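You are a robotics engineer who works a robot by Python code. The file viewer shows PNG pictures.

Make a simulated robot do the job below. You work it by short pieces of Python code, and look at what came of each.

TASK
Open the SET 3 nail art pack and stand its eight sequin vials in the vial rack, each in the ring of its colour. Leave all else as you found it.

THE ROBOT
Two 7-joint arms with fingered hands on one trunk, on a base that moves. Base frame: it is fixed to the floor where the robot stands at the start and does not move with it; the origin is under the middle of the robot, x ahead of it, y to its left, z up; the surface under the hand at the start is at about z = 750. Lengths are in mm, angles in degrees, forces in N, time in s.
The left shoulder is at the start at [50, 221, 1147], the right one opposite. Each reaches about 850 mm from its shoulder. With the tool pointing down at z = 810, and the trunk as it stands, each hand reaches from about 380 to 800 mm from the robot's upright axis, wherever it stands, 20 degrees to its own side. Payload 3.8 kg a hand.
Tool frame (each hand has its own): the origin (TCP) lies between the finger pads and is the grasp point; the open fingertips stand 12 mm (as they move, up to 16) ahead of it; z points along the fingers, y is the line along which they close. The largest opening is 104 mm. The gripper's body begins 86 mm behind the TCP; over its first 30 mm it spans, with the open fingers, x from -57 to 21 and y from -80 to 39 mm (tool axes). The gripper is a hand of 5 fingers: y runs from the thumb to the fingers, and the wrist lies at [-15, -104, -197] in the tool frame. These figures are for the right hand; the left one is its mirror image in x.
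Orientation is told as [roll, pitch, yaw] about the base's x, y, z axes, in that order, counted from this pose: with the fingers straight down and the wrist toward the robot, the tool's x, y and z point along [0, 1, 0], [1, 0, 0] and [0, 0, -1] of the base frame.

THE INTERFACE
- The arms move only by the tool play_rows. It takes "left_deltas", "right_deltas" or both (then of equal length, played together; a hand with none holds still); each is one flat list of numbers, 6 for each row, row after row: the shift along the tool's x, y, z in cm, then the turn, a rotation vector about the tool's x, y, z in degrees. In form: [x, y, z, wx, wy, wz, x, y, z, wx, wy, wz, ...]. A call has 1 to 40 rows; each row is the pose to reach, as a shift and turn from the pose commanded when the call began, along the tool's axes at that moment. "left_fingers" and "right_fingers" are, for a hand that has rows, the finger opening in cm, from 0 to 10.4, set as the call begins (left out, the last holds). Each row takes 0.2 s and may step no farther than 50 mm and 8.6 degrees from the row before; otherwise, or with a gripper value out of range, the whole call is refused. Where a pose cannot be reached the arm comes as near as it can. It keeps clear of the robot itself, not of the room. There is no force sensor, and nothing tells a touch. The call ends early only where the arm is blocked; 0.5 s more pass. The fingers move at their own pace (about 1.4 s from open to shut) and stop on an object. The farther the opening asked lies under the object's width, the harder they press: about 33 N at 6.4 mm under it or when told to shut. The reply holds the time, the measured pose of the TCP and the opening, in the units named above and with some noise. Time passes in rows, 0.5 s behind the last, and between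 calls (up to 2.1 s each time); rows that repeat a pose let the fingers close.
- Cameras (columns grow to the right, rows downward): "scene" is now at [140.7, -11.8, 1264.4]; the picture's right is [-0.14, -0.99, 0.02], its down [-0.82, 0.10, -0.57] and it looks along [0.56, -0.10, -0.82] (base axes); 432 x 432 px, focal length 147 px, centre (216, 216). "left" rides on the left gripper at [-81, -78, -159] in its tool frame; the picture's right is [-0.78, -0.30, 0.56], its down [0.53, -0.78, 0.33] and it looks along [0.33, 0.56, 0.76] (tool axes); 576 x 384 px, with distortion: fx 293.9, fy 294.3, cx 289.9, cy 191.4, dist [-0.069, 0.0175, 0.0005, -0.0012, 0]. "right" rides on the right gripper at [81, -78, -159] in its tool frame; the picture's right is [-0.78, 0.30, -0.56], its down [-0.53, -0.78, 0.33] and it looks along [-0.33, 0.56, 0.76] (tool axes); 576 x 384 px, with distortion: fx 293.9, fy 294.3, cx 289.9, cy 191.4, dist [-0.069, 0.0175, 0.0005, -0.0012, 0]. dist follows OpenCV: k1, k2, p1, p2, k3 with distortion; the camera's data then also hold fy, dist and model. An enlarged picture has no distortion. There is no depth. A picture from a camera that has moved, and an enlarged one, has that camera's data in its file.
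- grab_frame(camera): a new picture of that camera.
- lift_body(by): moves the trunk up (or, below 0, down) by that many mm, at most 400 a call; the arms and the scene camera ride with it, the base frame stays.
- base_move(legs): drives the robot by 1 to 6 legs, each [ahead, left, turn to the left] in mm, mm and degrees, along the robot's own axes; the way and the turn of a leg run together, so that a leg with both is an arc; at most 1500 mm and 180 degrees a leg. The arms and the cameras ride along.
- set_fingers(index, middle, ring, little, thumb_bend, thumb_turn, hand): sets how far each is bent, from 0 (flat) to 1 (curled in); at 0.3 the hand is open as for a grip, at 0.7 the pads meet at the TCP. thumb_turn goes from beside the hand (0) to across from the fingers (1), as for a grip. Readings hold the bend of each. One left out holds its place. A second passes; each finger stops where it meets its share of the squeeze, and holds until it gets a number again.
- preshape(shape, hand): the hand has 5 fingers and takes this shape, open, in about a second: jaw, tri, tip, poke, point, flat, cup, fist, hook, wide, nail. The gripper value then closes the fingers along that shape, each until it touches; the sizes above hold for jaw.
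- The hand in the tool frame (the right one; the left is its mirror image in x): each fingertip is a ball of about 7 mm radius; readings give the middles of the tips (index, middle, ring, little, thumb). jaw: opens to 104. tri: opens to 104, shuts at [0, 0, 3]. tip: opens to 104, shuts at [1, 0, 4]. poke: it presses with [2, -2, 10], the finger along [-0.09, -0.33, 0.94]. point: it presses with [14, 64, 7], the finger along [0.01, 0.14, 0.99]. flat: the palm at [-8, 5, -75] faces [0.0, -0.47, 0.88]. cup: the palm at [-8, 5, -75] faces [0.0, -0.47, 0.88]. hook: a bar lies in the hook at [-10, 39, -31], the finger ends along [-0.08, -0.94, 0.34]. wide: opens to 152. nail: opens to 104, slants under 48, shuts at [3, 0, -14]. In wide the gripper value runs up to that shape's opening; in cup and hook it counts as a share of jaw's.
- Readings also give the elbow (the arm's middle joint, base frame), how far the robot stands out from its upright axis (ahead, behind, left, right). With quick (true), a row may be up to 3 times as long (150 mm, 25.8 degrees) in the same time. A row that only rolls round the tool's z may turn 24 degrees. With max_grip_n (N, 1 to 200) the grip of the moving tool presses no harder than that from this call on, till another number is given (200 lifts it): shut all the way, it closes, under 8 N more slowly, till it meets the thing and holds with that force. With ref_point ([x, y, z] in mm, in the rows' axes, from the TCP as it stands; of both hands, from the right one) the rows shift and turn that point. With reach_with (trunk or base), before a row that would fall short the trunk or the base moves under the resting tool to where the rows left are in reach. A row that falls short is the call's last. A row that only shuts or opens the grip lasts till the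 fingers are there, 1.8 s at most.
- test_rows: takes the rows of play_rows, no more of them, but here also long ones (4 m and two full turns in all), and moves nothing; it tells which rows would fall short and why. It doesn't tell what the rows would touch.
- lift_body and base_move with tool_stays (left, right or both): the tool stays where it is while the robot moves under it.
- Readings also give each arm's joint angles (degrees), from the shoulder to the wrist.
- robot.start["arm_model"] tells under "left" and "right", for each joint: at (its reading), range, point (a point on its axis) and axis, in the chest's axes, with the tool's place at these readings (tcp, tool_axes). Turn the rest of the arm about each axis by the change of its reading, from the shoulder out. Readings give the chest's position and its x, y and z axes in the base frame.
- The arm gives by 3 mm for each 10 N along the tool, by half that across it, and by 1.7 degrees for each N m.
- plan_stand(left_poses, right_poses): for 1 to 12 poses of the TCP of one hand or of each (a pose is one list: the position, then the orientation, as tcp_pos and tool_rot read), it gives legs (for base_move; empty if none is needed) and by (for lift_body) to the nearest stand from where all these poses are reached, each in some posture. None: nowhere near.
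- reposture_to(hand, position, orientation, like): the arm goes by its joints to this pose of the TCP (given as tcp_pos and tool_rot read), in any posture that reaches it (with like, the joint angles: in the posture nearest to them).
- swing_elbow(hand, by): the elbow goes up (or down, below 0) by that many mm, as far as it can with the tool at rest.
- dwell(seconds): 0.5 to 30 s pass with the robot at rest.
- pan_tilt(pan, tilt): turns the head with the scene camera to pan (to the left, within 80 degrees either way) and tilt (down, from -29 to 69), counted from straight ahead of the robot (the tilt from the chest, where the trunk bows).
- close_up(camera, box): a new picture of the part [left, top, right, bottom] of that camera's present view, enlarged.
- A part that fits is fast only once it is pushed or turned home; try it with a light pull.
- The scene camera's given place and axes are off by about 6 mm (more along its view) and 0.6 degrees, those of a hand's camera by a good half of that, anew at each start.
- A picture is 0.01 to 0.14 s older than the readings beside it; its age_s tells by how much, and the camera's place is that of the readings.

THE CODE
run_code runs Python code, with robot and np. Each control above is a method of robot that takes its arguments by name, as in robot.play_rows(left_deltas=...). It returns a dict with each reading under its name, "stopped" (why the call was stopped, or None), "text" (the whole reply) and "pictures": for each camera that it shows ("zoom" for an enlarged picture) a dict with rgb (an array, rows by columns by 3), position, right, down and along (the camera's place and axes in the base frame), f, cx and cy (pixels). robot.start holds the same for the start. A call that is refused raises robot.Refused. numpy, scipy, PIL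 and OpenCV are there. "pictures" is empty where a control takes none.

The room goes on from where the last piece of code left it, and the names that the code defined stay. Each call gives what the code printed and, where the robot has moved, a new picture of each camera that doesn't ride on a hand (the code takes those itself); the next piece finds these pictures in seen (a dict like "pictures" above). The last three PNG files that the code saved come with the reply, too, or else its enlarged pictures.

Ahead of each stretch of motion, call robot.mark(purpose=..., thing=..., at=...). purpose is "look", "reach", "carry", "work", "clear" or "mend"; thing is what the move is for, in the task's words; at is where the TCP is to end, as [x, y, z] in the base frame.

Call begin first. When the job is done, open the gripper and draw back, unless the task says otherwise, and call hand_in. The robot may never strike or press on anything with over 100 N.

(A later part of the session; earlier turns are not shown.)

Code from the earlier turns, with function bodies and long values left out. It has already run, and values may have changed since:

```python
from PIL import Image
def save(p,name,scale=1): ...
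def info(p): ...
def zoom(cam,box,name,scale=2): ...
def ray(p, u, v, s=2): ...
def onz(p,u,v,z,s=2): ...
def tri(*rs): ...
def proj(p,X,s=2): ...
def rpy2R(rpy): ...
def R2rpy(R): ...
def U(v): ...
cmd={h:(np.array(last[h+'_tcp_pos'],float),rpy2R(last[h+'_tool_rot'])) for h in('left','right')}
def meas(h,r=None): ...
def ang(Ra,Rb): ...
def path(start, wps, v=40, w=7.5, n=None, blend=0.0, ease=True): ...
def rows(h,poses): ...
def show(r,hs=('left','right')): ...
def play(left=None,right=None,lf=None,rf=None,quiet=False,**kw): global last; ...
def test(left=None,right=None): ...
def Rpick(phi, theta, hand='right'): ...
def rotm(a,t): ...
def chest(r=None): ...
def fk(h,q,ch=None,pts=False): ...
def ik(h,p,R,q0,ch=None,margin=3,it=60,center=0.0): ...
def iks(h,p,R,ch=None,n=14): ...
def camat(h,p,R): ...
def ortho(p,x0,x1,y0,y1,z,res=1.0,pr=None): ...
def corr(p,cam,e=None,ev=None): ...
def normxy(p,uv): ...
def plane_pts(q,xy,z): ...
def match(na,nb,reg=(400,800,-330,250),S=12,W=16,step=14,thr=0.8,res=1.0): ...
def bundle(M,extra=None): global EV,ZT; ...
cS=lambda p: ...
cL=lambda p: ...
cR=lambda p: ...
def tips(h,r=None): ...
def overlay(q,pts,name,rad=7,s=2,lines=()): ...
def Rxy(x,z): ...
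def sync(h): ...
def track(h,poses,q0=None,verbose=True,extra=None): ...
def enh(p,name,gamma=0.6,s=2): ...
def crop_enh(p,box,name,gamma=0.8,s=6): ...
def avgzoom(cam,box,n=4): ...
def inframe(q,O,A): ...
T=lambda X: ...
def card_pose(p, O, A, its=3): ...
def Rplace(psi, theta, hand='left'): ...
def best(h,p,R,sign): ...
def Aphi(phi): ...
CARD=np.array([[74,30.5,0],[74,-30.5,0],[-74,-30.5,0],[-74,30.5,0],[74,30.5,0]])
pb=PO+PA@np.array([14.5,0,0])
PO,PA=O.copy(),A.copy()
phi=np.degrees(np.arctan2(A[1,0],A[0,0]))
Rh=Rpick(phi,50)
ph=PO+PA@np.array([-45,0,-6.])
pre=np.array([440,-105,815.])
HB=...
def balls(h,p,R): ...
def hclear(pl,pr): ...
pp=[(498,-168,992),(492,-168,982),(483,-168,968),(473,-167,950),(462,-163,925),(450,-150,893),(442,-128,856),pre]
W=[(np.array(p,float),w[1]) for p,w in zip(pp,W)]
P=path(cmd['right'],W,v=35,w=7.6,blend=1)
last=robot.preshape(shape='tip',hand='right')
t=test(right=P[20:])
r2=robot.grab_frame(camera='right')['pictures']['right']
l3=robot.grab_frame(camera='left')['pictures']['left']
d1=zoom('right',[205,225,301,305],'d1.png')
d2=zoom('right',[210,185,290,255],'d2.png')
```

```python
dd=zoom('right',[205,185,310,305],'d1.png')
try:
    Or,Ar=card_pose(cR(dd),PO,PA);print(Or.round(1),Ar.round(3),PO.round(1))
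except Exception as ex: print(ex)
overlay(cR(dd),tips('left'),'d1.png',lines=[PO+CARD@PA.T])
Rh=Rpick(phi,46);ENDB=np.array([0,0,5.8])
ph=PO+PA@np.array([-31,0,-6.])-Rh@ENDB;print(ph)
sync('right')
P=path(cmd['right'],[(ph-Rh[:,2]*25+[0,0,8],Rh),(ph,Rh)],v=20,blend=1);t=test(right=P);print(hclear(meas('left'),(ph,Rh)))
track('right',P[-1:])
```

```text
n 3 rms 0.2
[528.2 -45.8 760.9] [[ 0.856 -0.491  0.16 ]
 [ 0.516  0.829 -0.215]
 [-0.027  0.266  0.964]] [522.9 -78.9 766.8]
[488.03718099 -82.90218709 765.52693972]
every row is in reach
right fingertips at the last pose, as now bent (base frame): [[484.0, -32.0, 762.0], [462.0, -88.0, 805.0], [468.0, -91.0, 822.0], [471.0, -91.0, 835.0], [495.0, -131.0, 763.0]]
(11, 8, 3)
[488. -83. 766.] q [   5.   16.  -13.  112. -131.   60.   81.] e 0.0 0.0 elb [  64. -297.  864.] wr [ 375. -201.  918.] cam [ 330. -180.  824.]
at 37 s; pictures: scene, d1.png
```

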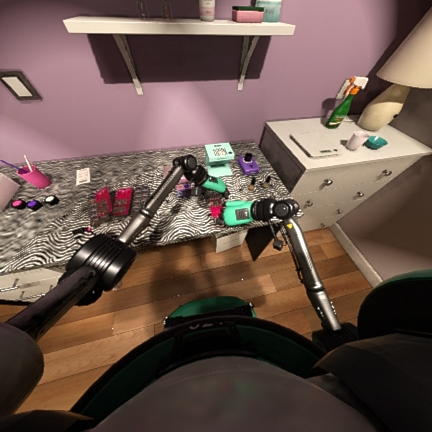

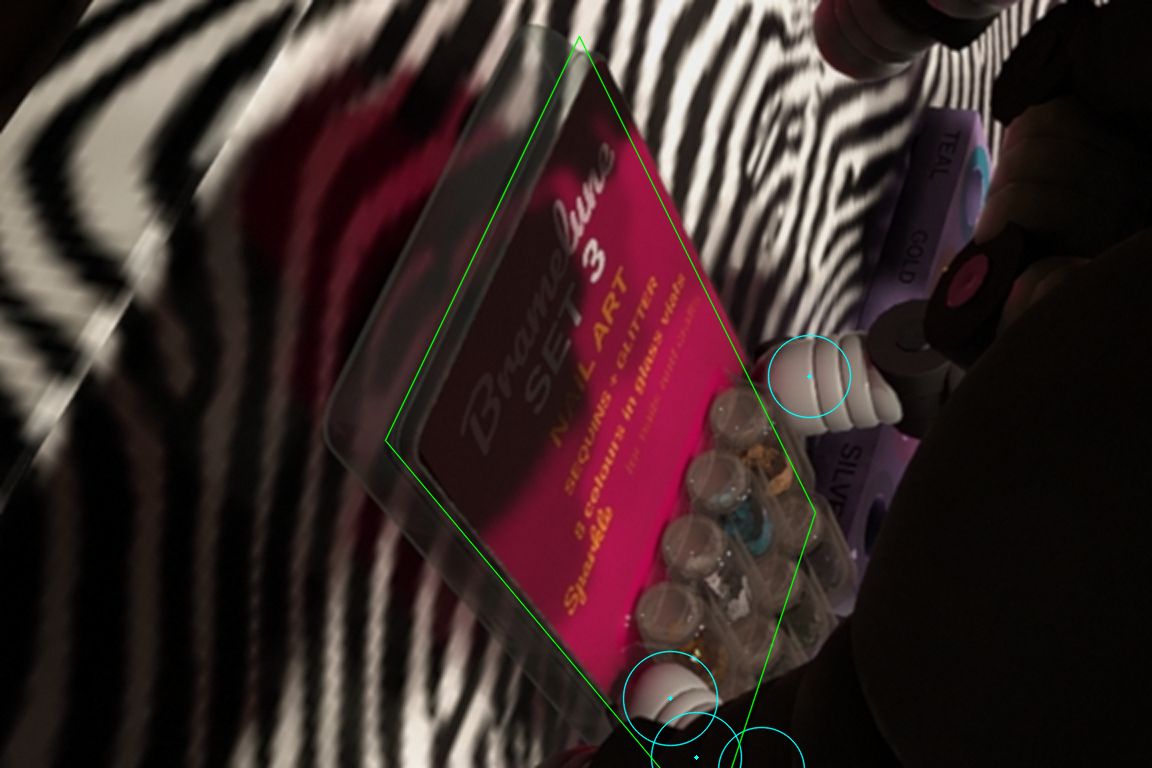

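```python
r=play(right=P,rf=80);print(r['right_fingertips'])
bb=zoom('left',[250,130,490,330],'bb.png');overlay(cL(bb),tips('right'),'bb.png',lines=[PO+CARD@PA.T])
d1=zoom('right',[220,160,380,330],'d1.png');enh(d1,'d1.png',0.55)
c1=zoom('scene',[195,180,245,230],'c1.png')
```

```text
t 38.5 stopped None
right [487.6, -81.6, 764.3] [-43.9, 0.2, 96.7] gap 80.5 q [4.2, 11.9, -10.8, 111.8, -133.1, 62.8, 78.6] err [-0.4  1.3 -1.2] 0.2
[[-0.7, 47.3, 3.9], [-9.4, -3.7, -46.9], [-25.2, -6.7, -54.8], [-35.7, -8.0, -61.7], [0.0, -47.9, 3.6]]
at 38 s; pictures: scene, bb.png, d1.png, c1.png
```

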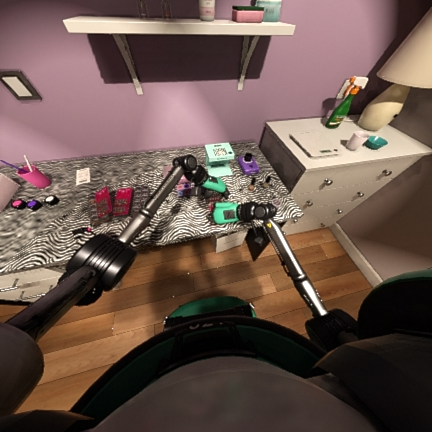

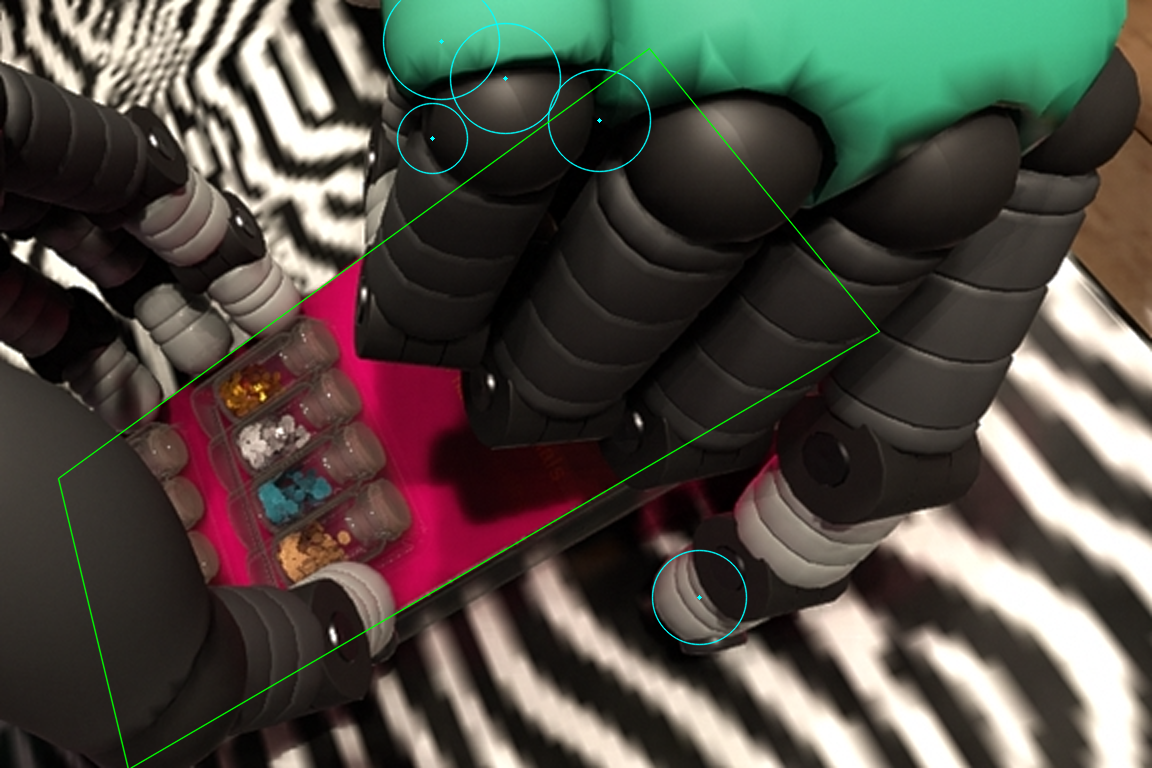

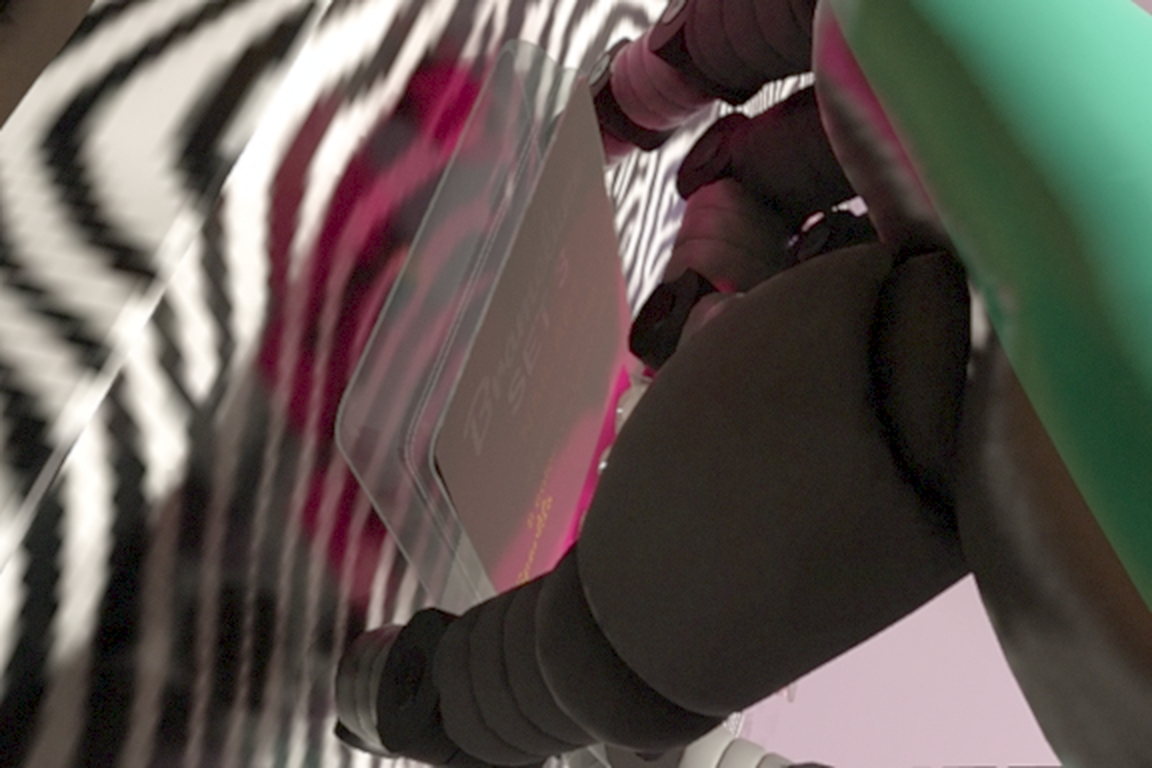

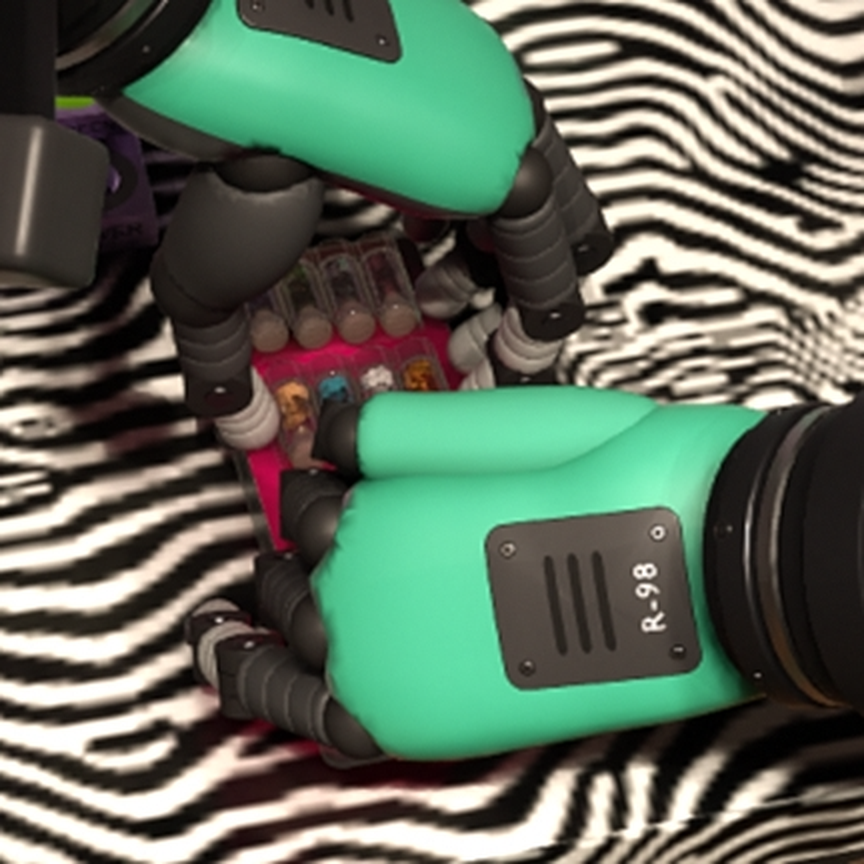

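```python
sync('right')
r=play(right=[(ph,Rh)]*3,rf=45,max_grip_n=30);print(r['right_fingertips'],r['right_bend']);show(r,['left'])
bb=zoom('left',[250,130,490,330],'bb.png');overlay(cL(bb),tips('right'),'bb.png',lines=[PO+CARD@PA.T])
d1=zoom('right',[220,160,380,330],'d1.png');enh(d1,'d1.png',0.55)
```

```text
t 39.7 stopped None
right [487.3, -82.4, 765.9] [-43.9, -0.2, 96.8] gap 52.8 q [4.2, 12.0, -10.5, 112.1, -132.6, 63.0, 78.6] err [-0.7  0.5  0.4] 0.2
[[-1.9, 34.5, 3.6], [-8.5, -4.7, -51.7], [-23.7, -6.6, -59.4], [-35.0, -7.5, -66.0], [0.0, -36.7, 3.0]] [0.48, 0.96, 0.98, 0.99, 0.5, 1.0]
t 39.7 stopped None
left [537.8, -77.0, 781.8] [-0.1, 0.2, -85.5] gap 40.7 q [51.7, 0.3, -39.0, 64.3, 54.8, -76.1, -51.6] err [0.5 1.2 0. ] 0.2
at 40 s; pictures: scene, bb.png, d1.png
```

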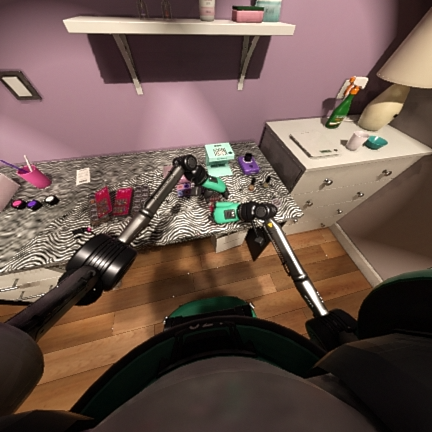

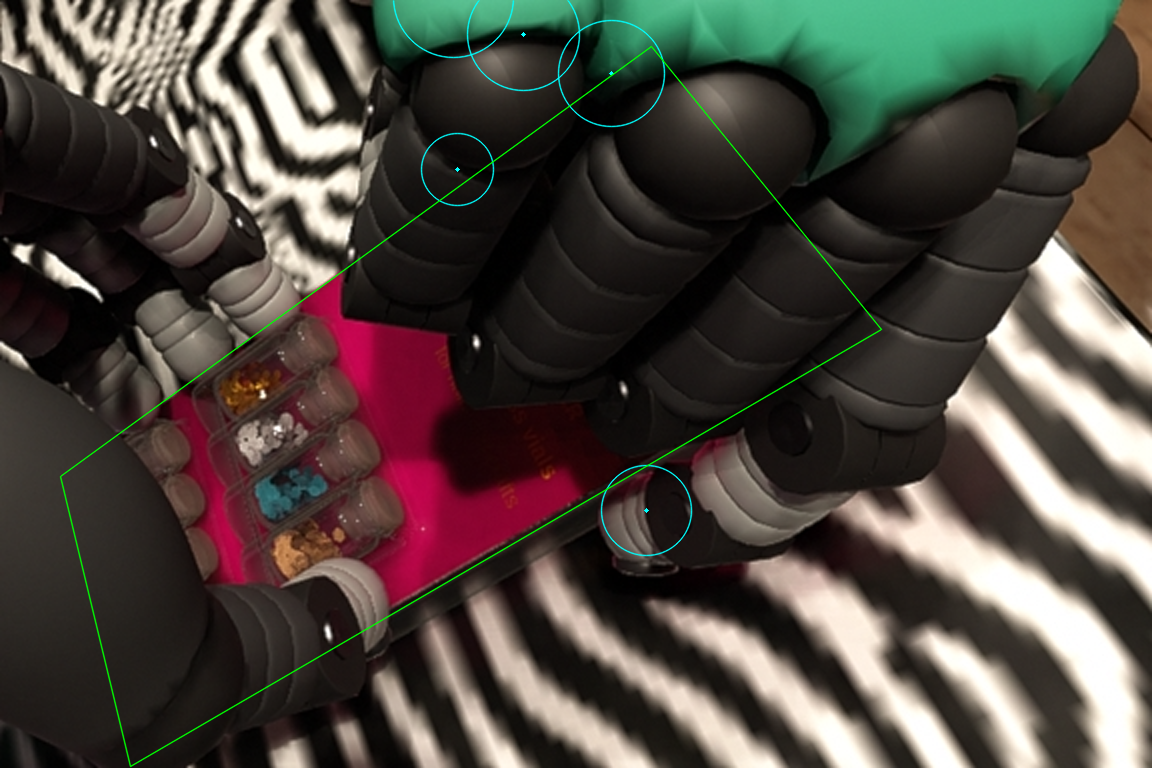

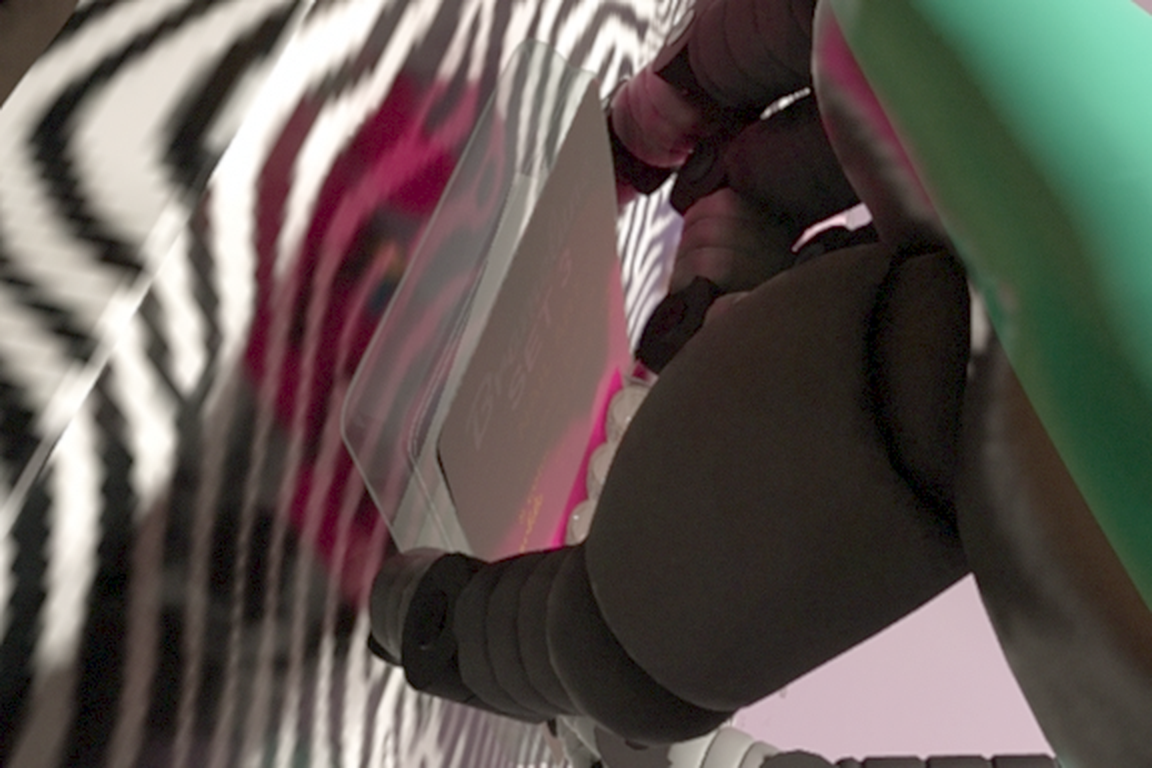

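```python
robot.mark(purpose='work',thing='clear cover of the SET 3 pack',at=(pb+[0,0,12]).round().tolist())
pl0,Rl0=cmd['left'];pr0,Rr0=cmd['right']
def fkp(h): return fk(h,last[h+'_joint angles'])[0].round(1)
print(fkp('left'),fkp('right'),last['left_fingertips'])
r=play(left=[(pl0+[0,0,d],Rl0) for d in(0,1,2,3)],right=[(pr0-[0,0,d],Rr0) for d in(1.5,3,4.5,5)],max_grip_n=30)
print(fkp('left'),fkp('right'),r['left_fingertips'],r['right_fingertips'])
bb=zoom('left',[250,130,490,330],'bb.png')
d1=zoom('right',[220,160,380,330],'d1.png');enh(d1,'d1.png',0.55)
c1=zoom('scene',[198,180,238,220],'c1.png')
```

```text
[537.6 -78.1 782.1] [487.5 -81.6 767.5] [[-4.9, 28.1, 4.2], [11.0, 28.6, 4.3], [28.7, 24.8, 0.0], [42.9, 24.1, -12.1], [1.0, -30.5, 2.7]]
t 41.9 stopped None
left [539.0, -78.8, 789.7] [-0.1, -0.4, -85.5] gap 32.3 q [51.9, 0.3, -38.7, 65.0, 55.2, -76.4, -51.3] err [ 1.7 -0.6  4.9] 0.4
right [488.0, -84.2, 760.8] [-44.0, -0.1, 96.6] gap 51.1 q [4.0, 12.1, -10.4, 111.4, -132.4, 62.3, 78.0] err [-0.  -1.3  0.3] 0.2
[537.6 -79.  789.6] [487.8 -82.4 762.5] [[-6.3, 24.2, 3.6], [11.0, 26.4, 3.6], [26.1, 15.0, -1.0], [42.1, 21.2, -11.6], [-1.0, -24.9, 1.6]] [[-0.5, 34.6, 3.9], [-9.0, -3.1, -57.9], [-25.2, -4.1, -65.1], [-36.7, -4.5, -70.8], [0.7, -37.6, 3.2]]
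at 42 s; pictures: scene, bb.png, d1.png, c1.png
```

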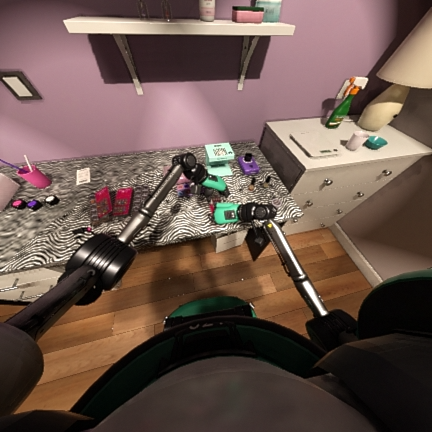

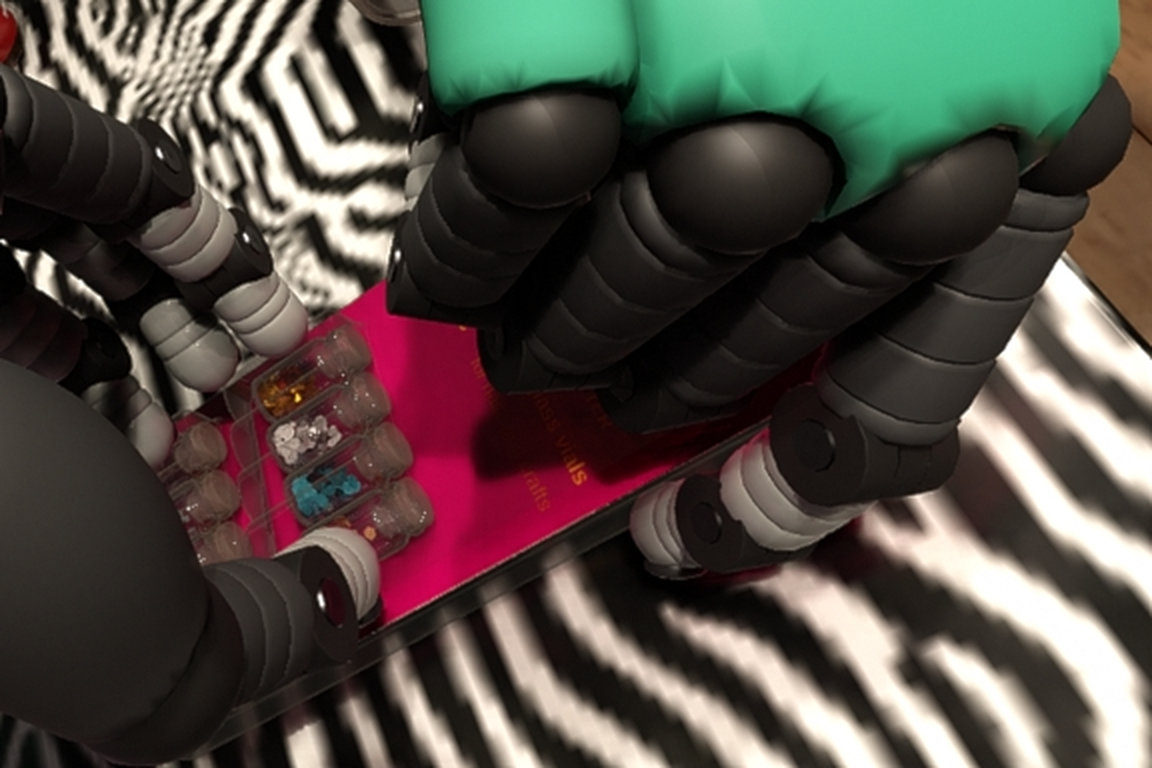

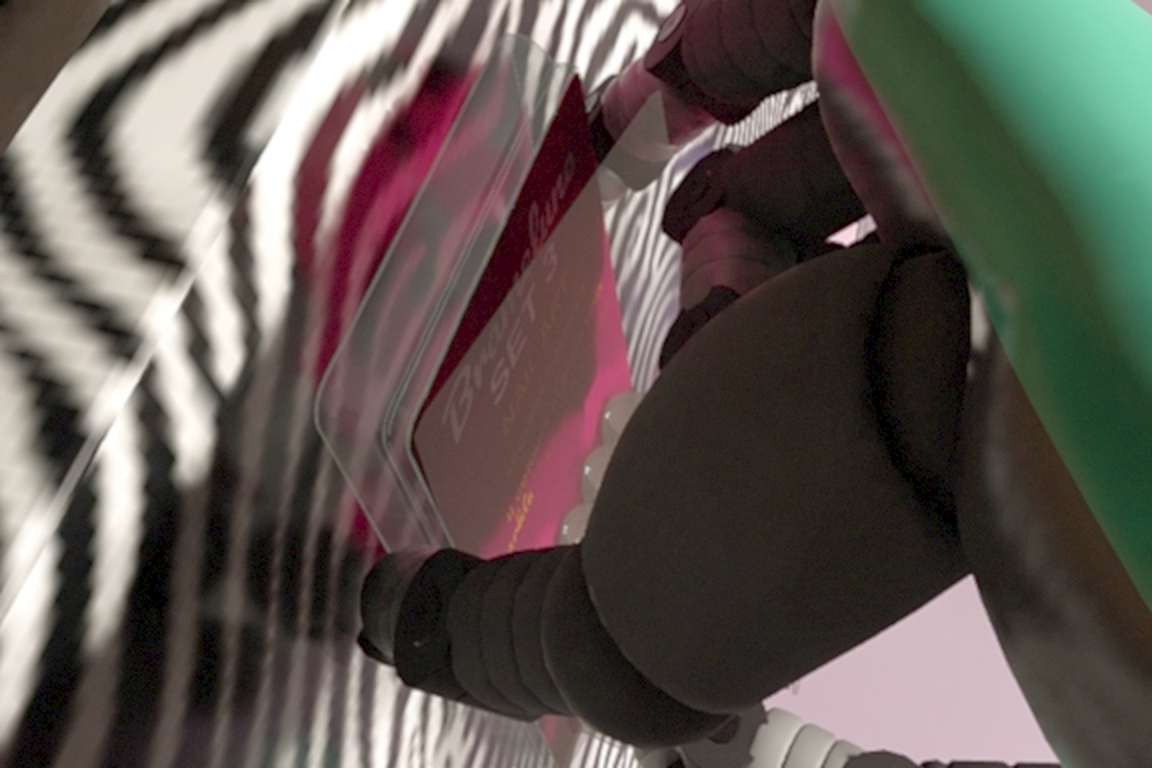

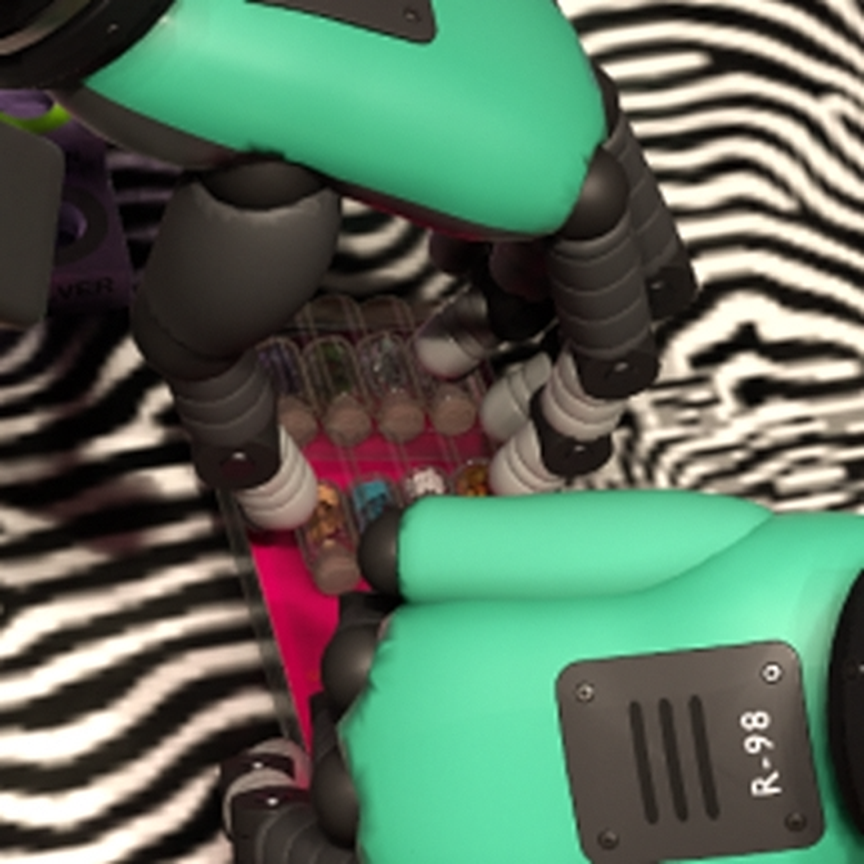

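```python
bb=zoom('left',[240,200,360,330],'bb.png');enh(bb,'bb.png',0.6)
d1=zoom('right',[250,160,346,270],'d1.png');enh(d1,'d1.png',0.5)
c1=zoom('scene',[204,186,230,212],'c1.png');enh(c1,'c1.png',0.55)
print(last['text'])
```

```text
clock: 41.9
left_tcp_pos: [539.0, -78.8, 789.7]
left_tool_rot: [-0.1, -0.4, -85.5]
left_finger_gap: 32.3
left_shape: jaw
left_bend: [0.57, 0.55, 0.64, 0.61, 0.55, 1.0]
left_fingertips: [[-6.3, 24.2, 3.6], [11.0, 26.4, 3.6], [26.1, 15.0, -1.0], [42.1, 21.2, -11.6], [-1.0, -24.9, 1.6]]
left_joint angles: [51.9, 0.3, -38.7, 65.0, 55.2, -76.4, -51.3]
left_elbow: [269.9, 204.6, 953.7]
right_tcp_pos: [488.0, -84.2, 760.8]
right_tool_rot: [-44.0, -0.1, 96.6]
right_finger_gap: 51.1
right_shape: tip
right_bend: [0.48, 1.0, 1.0, 1.0, 0.53, 1.0]
right_fingertips: [[-0.5, 34.6, 3.9], [-9.0, -3.1, -57.9], [-25.2, -4.1, -65.1], [-36.7, -4.5, -70.8], [0.7, -37.6, 3.2]]
right_joint angles: [4.0, 12.1, -10.4, 111.4, -132.4, 62.3, 78.0]
right_elbow: [58.9, -275.1, 855.5]
left joints allow a turn about the tool's z of: [30.0, -110.0]
right joints allow a turn about the tool's z of: [40.0, -230.0]
trunk travel left (down, up): [-225.0, 231.0]
robot x, y, heading: [0.9, -0.2, 0.3]
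stands out: [602.0, 316.0, 295.0, 337.0]
chest position: [10.7, 1.0, 1152.2]
chest axes: [[0.99, 0.0, -0.1409], [-0.0001, 1.0, -0.0002], [0.1409, 0.0002, 0.99]]
head pan, tilt: [-8.1, 47.5]
at 42 s; pictures: bb.png, d1.png, c1.png
```

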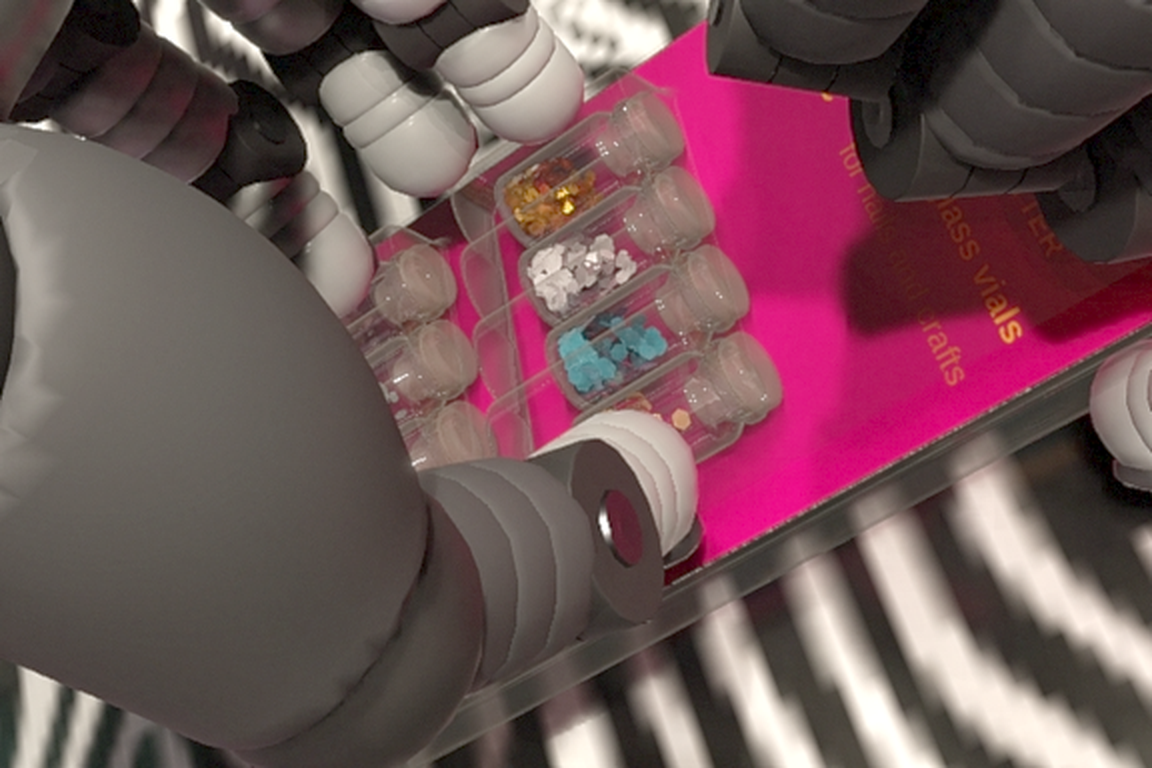

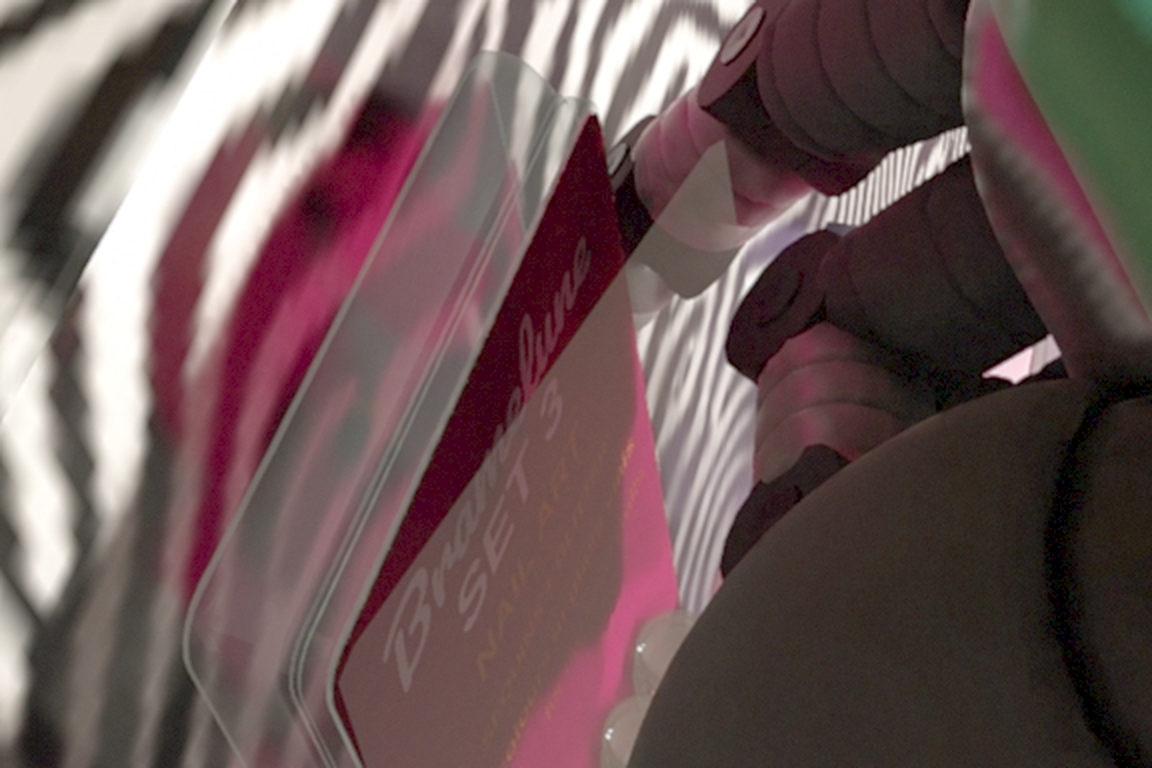

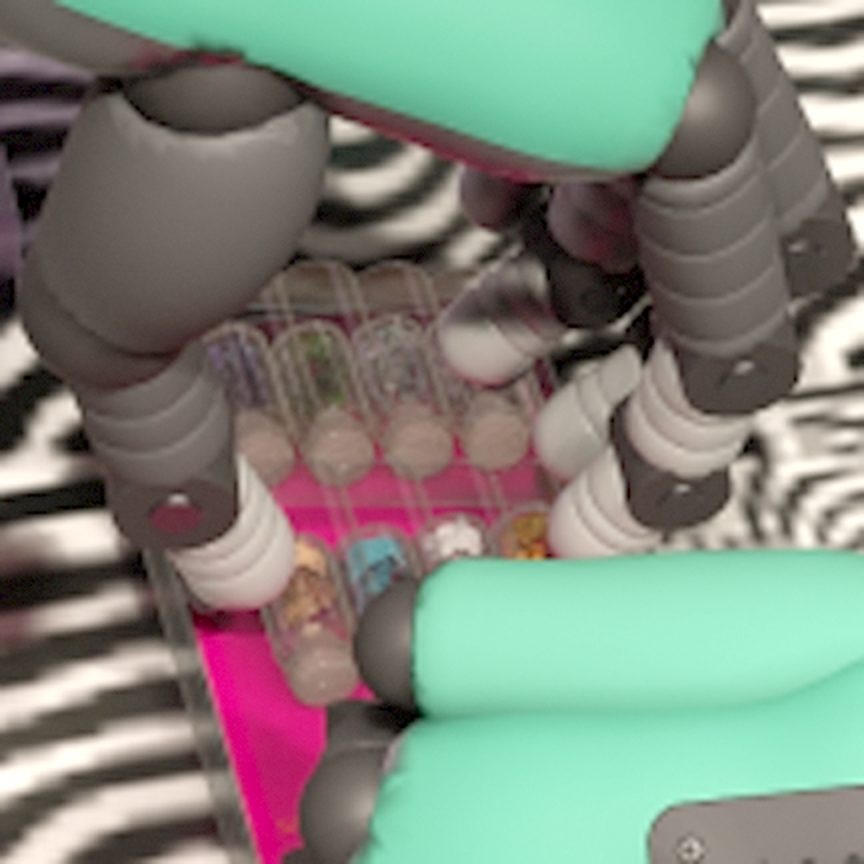

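```python
q=cR(d1)
# card header corners and the cover's lifted corner, as seen by the right camera
rNL,rNR,rCL=ray(q,596,115),ray(q,335,688),ray(q,722,140)
for z in(759.5,761,763):
    a,b=onz(q,596,115,z),onz(q,335,688,z);print(z,a.round(1),b.round(1),np.linalg.norm(a-b).round(1))
bb=zoom('left',[250,130,490,330],'bb.png')
I=np.asarray(bb['rgb']);o=ortho(inframe(cL(bb),np.array([523,-80,759.5]),Aphi(phi)),-90,90,-50,50,0,0.2)[0]
o2=ortho(inframe(cS(zoom('scene',[200,183,236,219],'c1.png')),np.array([523,-80,759.5]),Aphi(phi)),-90,90,-50,50,0,0.2)[0]
Image.fromarray((np.clip(np.hstack([o,o2])/220.,0,1)**0.6*255).astype(np.uint8)).save('o.png')
d2=zoom('right',[255,255,351,335],'d2.png');enh(d2,'d2.png',0.5)
```

```text
759.5 [469.  -38.4 759.5] [ 466.9 -110.3  759.5] 71.9
761 [465.6 -41.9 761. ] [ 463.6 -112.1  761. ] 70.2
763 [461.  -46.6 763. ] [ 459.1 -114.5  763. ] 67.9
at 42 s; pictures: c1.png, o.png, d2.png
```

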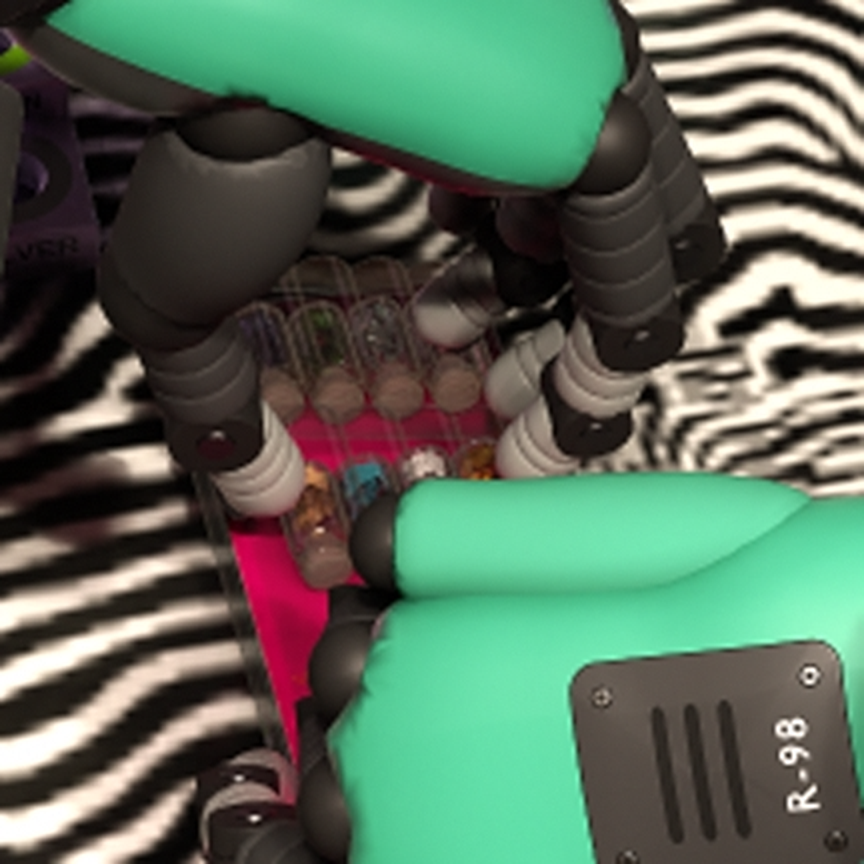

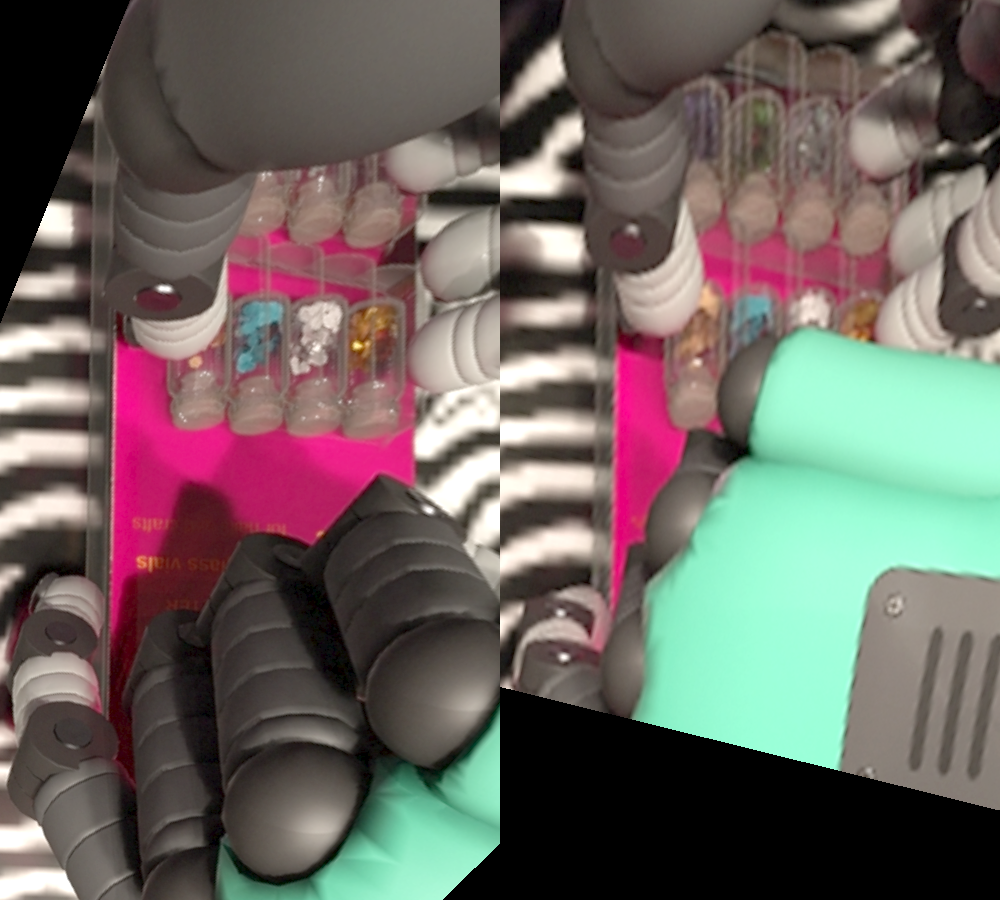

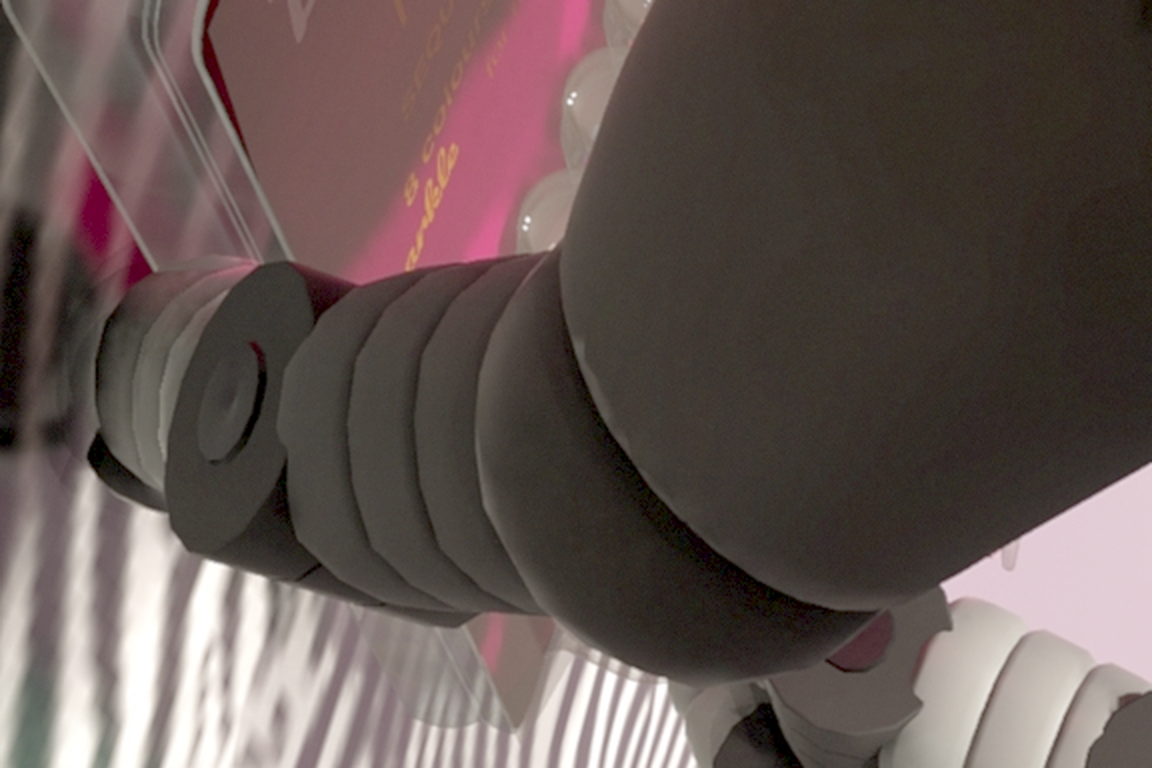

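```python
pl0,Rl0=cmd['left']
r=play(left=[(pl0+[0,0,d],Rl0) for d in(4,8,11)],max_grip_n=7)
show(r,['right']);print(fkp('left'),fkp('right'),r['left_fingertips'],r['right_fingertips'])
bb=zoom('left',[240,200,360,330],'bb.png');enh(bb,'bb.png',0.6)
d1=zoom('right',[240,160,360,335],'d1.png');enh(d1,'d1.png',0.5)
c1=zoom('scene',[204,186,230,212],'c1.png');enh(c1,'c1.png',0.55)
```

```text
t 43.0 stopped None
left [538.5, -77.8, 797.5] [-0.1, -0.1, -85.5] gap 29.6 q [52.4, 0.6, -38.5, 65.9, 55.2, -77.6, -50.4] err [1.2 0.4 1.7] 0.2
t 43.0 stopped None
right [491.7, -83.6, 769.2] [-44.8, -0.9, 96.1] gap 53.3 q [4.2, 11.9, -9.9, 111.7, -131.8, 61.9, 78.0] err [ 3.7 -0.7  8.7] 1.4
[538.3 -76.1 798.4] [491.9 -82.8 770.1] [[-4.9, 15.8, 2.9], [10.9, 19.1, 3.9], [27.1, 16.9, -0.5], [42.7, 18.8, -12.6], [-1.8, -25.5, 3.6]] [[12.0, 34.1, 5.7], [-8.9, -1.8, -58.9], [-25.2, -4.1, -65.1], [-36.7, -4.5, -70.8], [0.7, -37.6, 3.2]]
at 43 s; pictures: scene, bb.png, d1.png, c1.png
```

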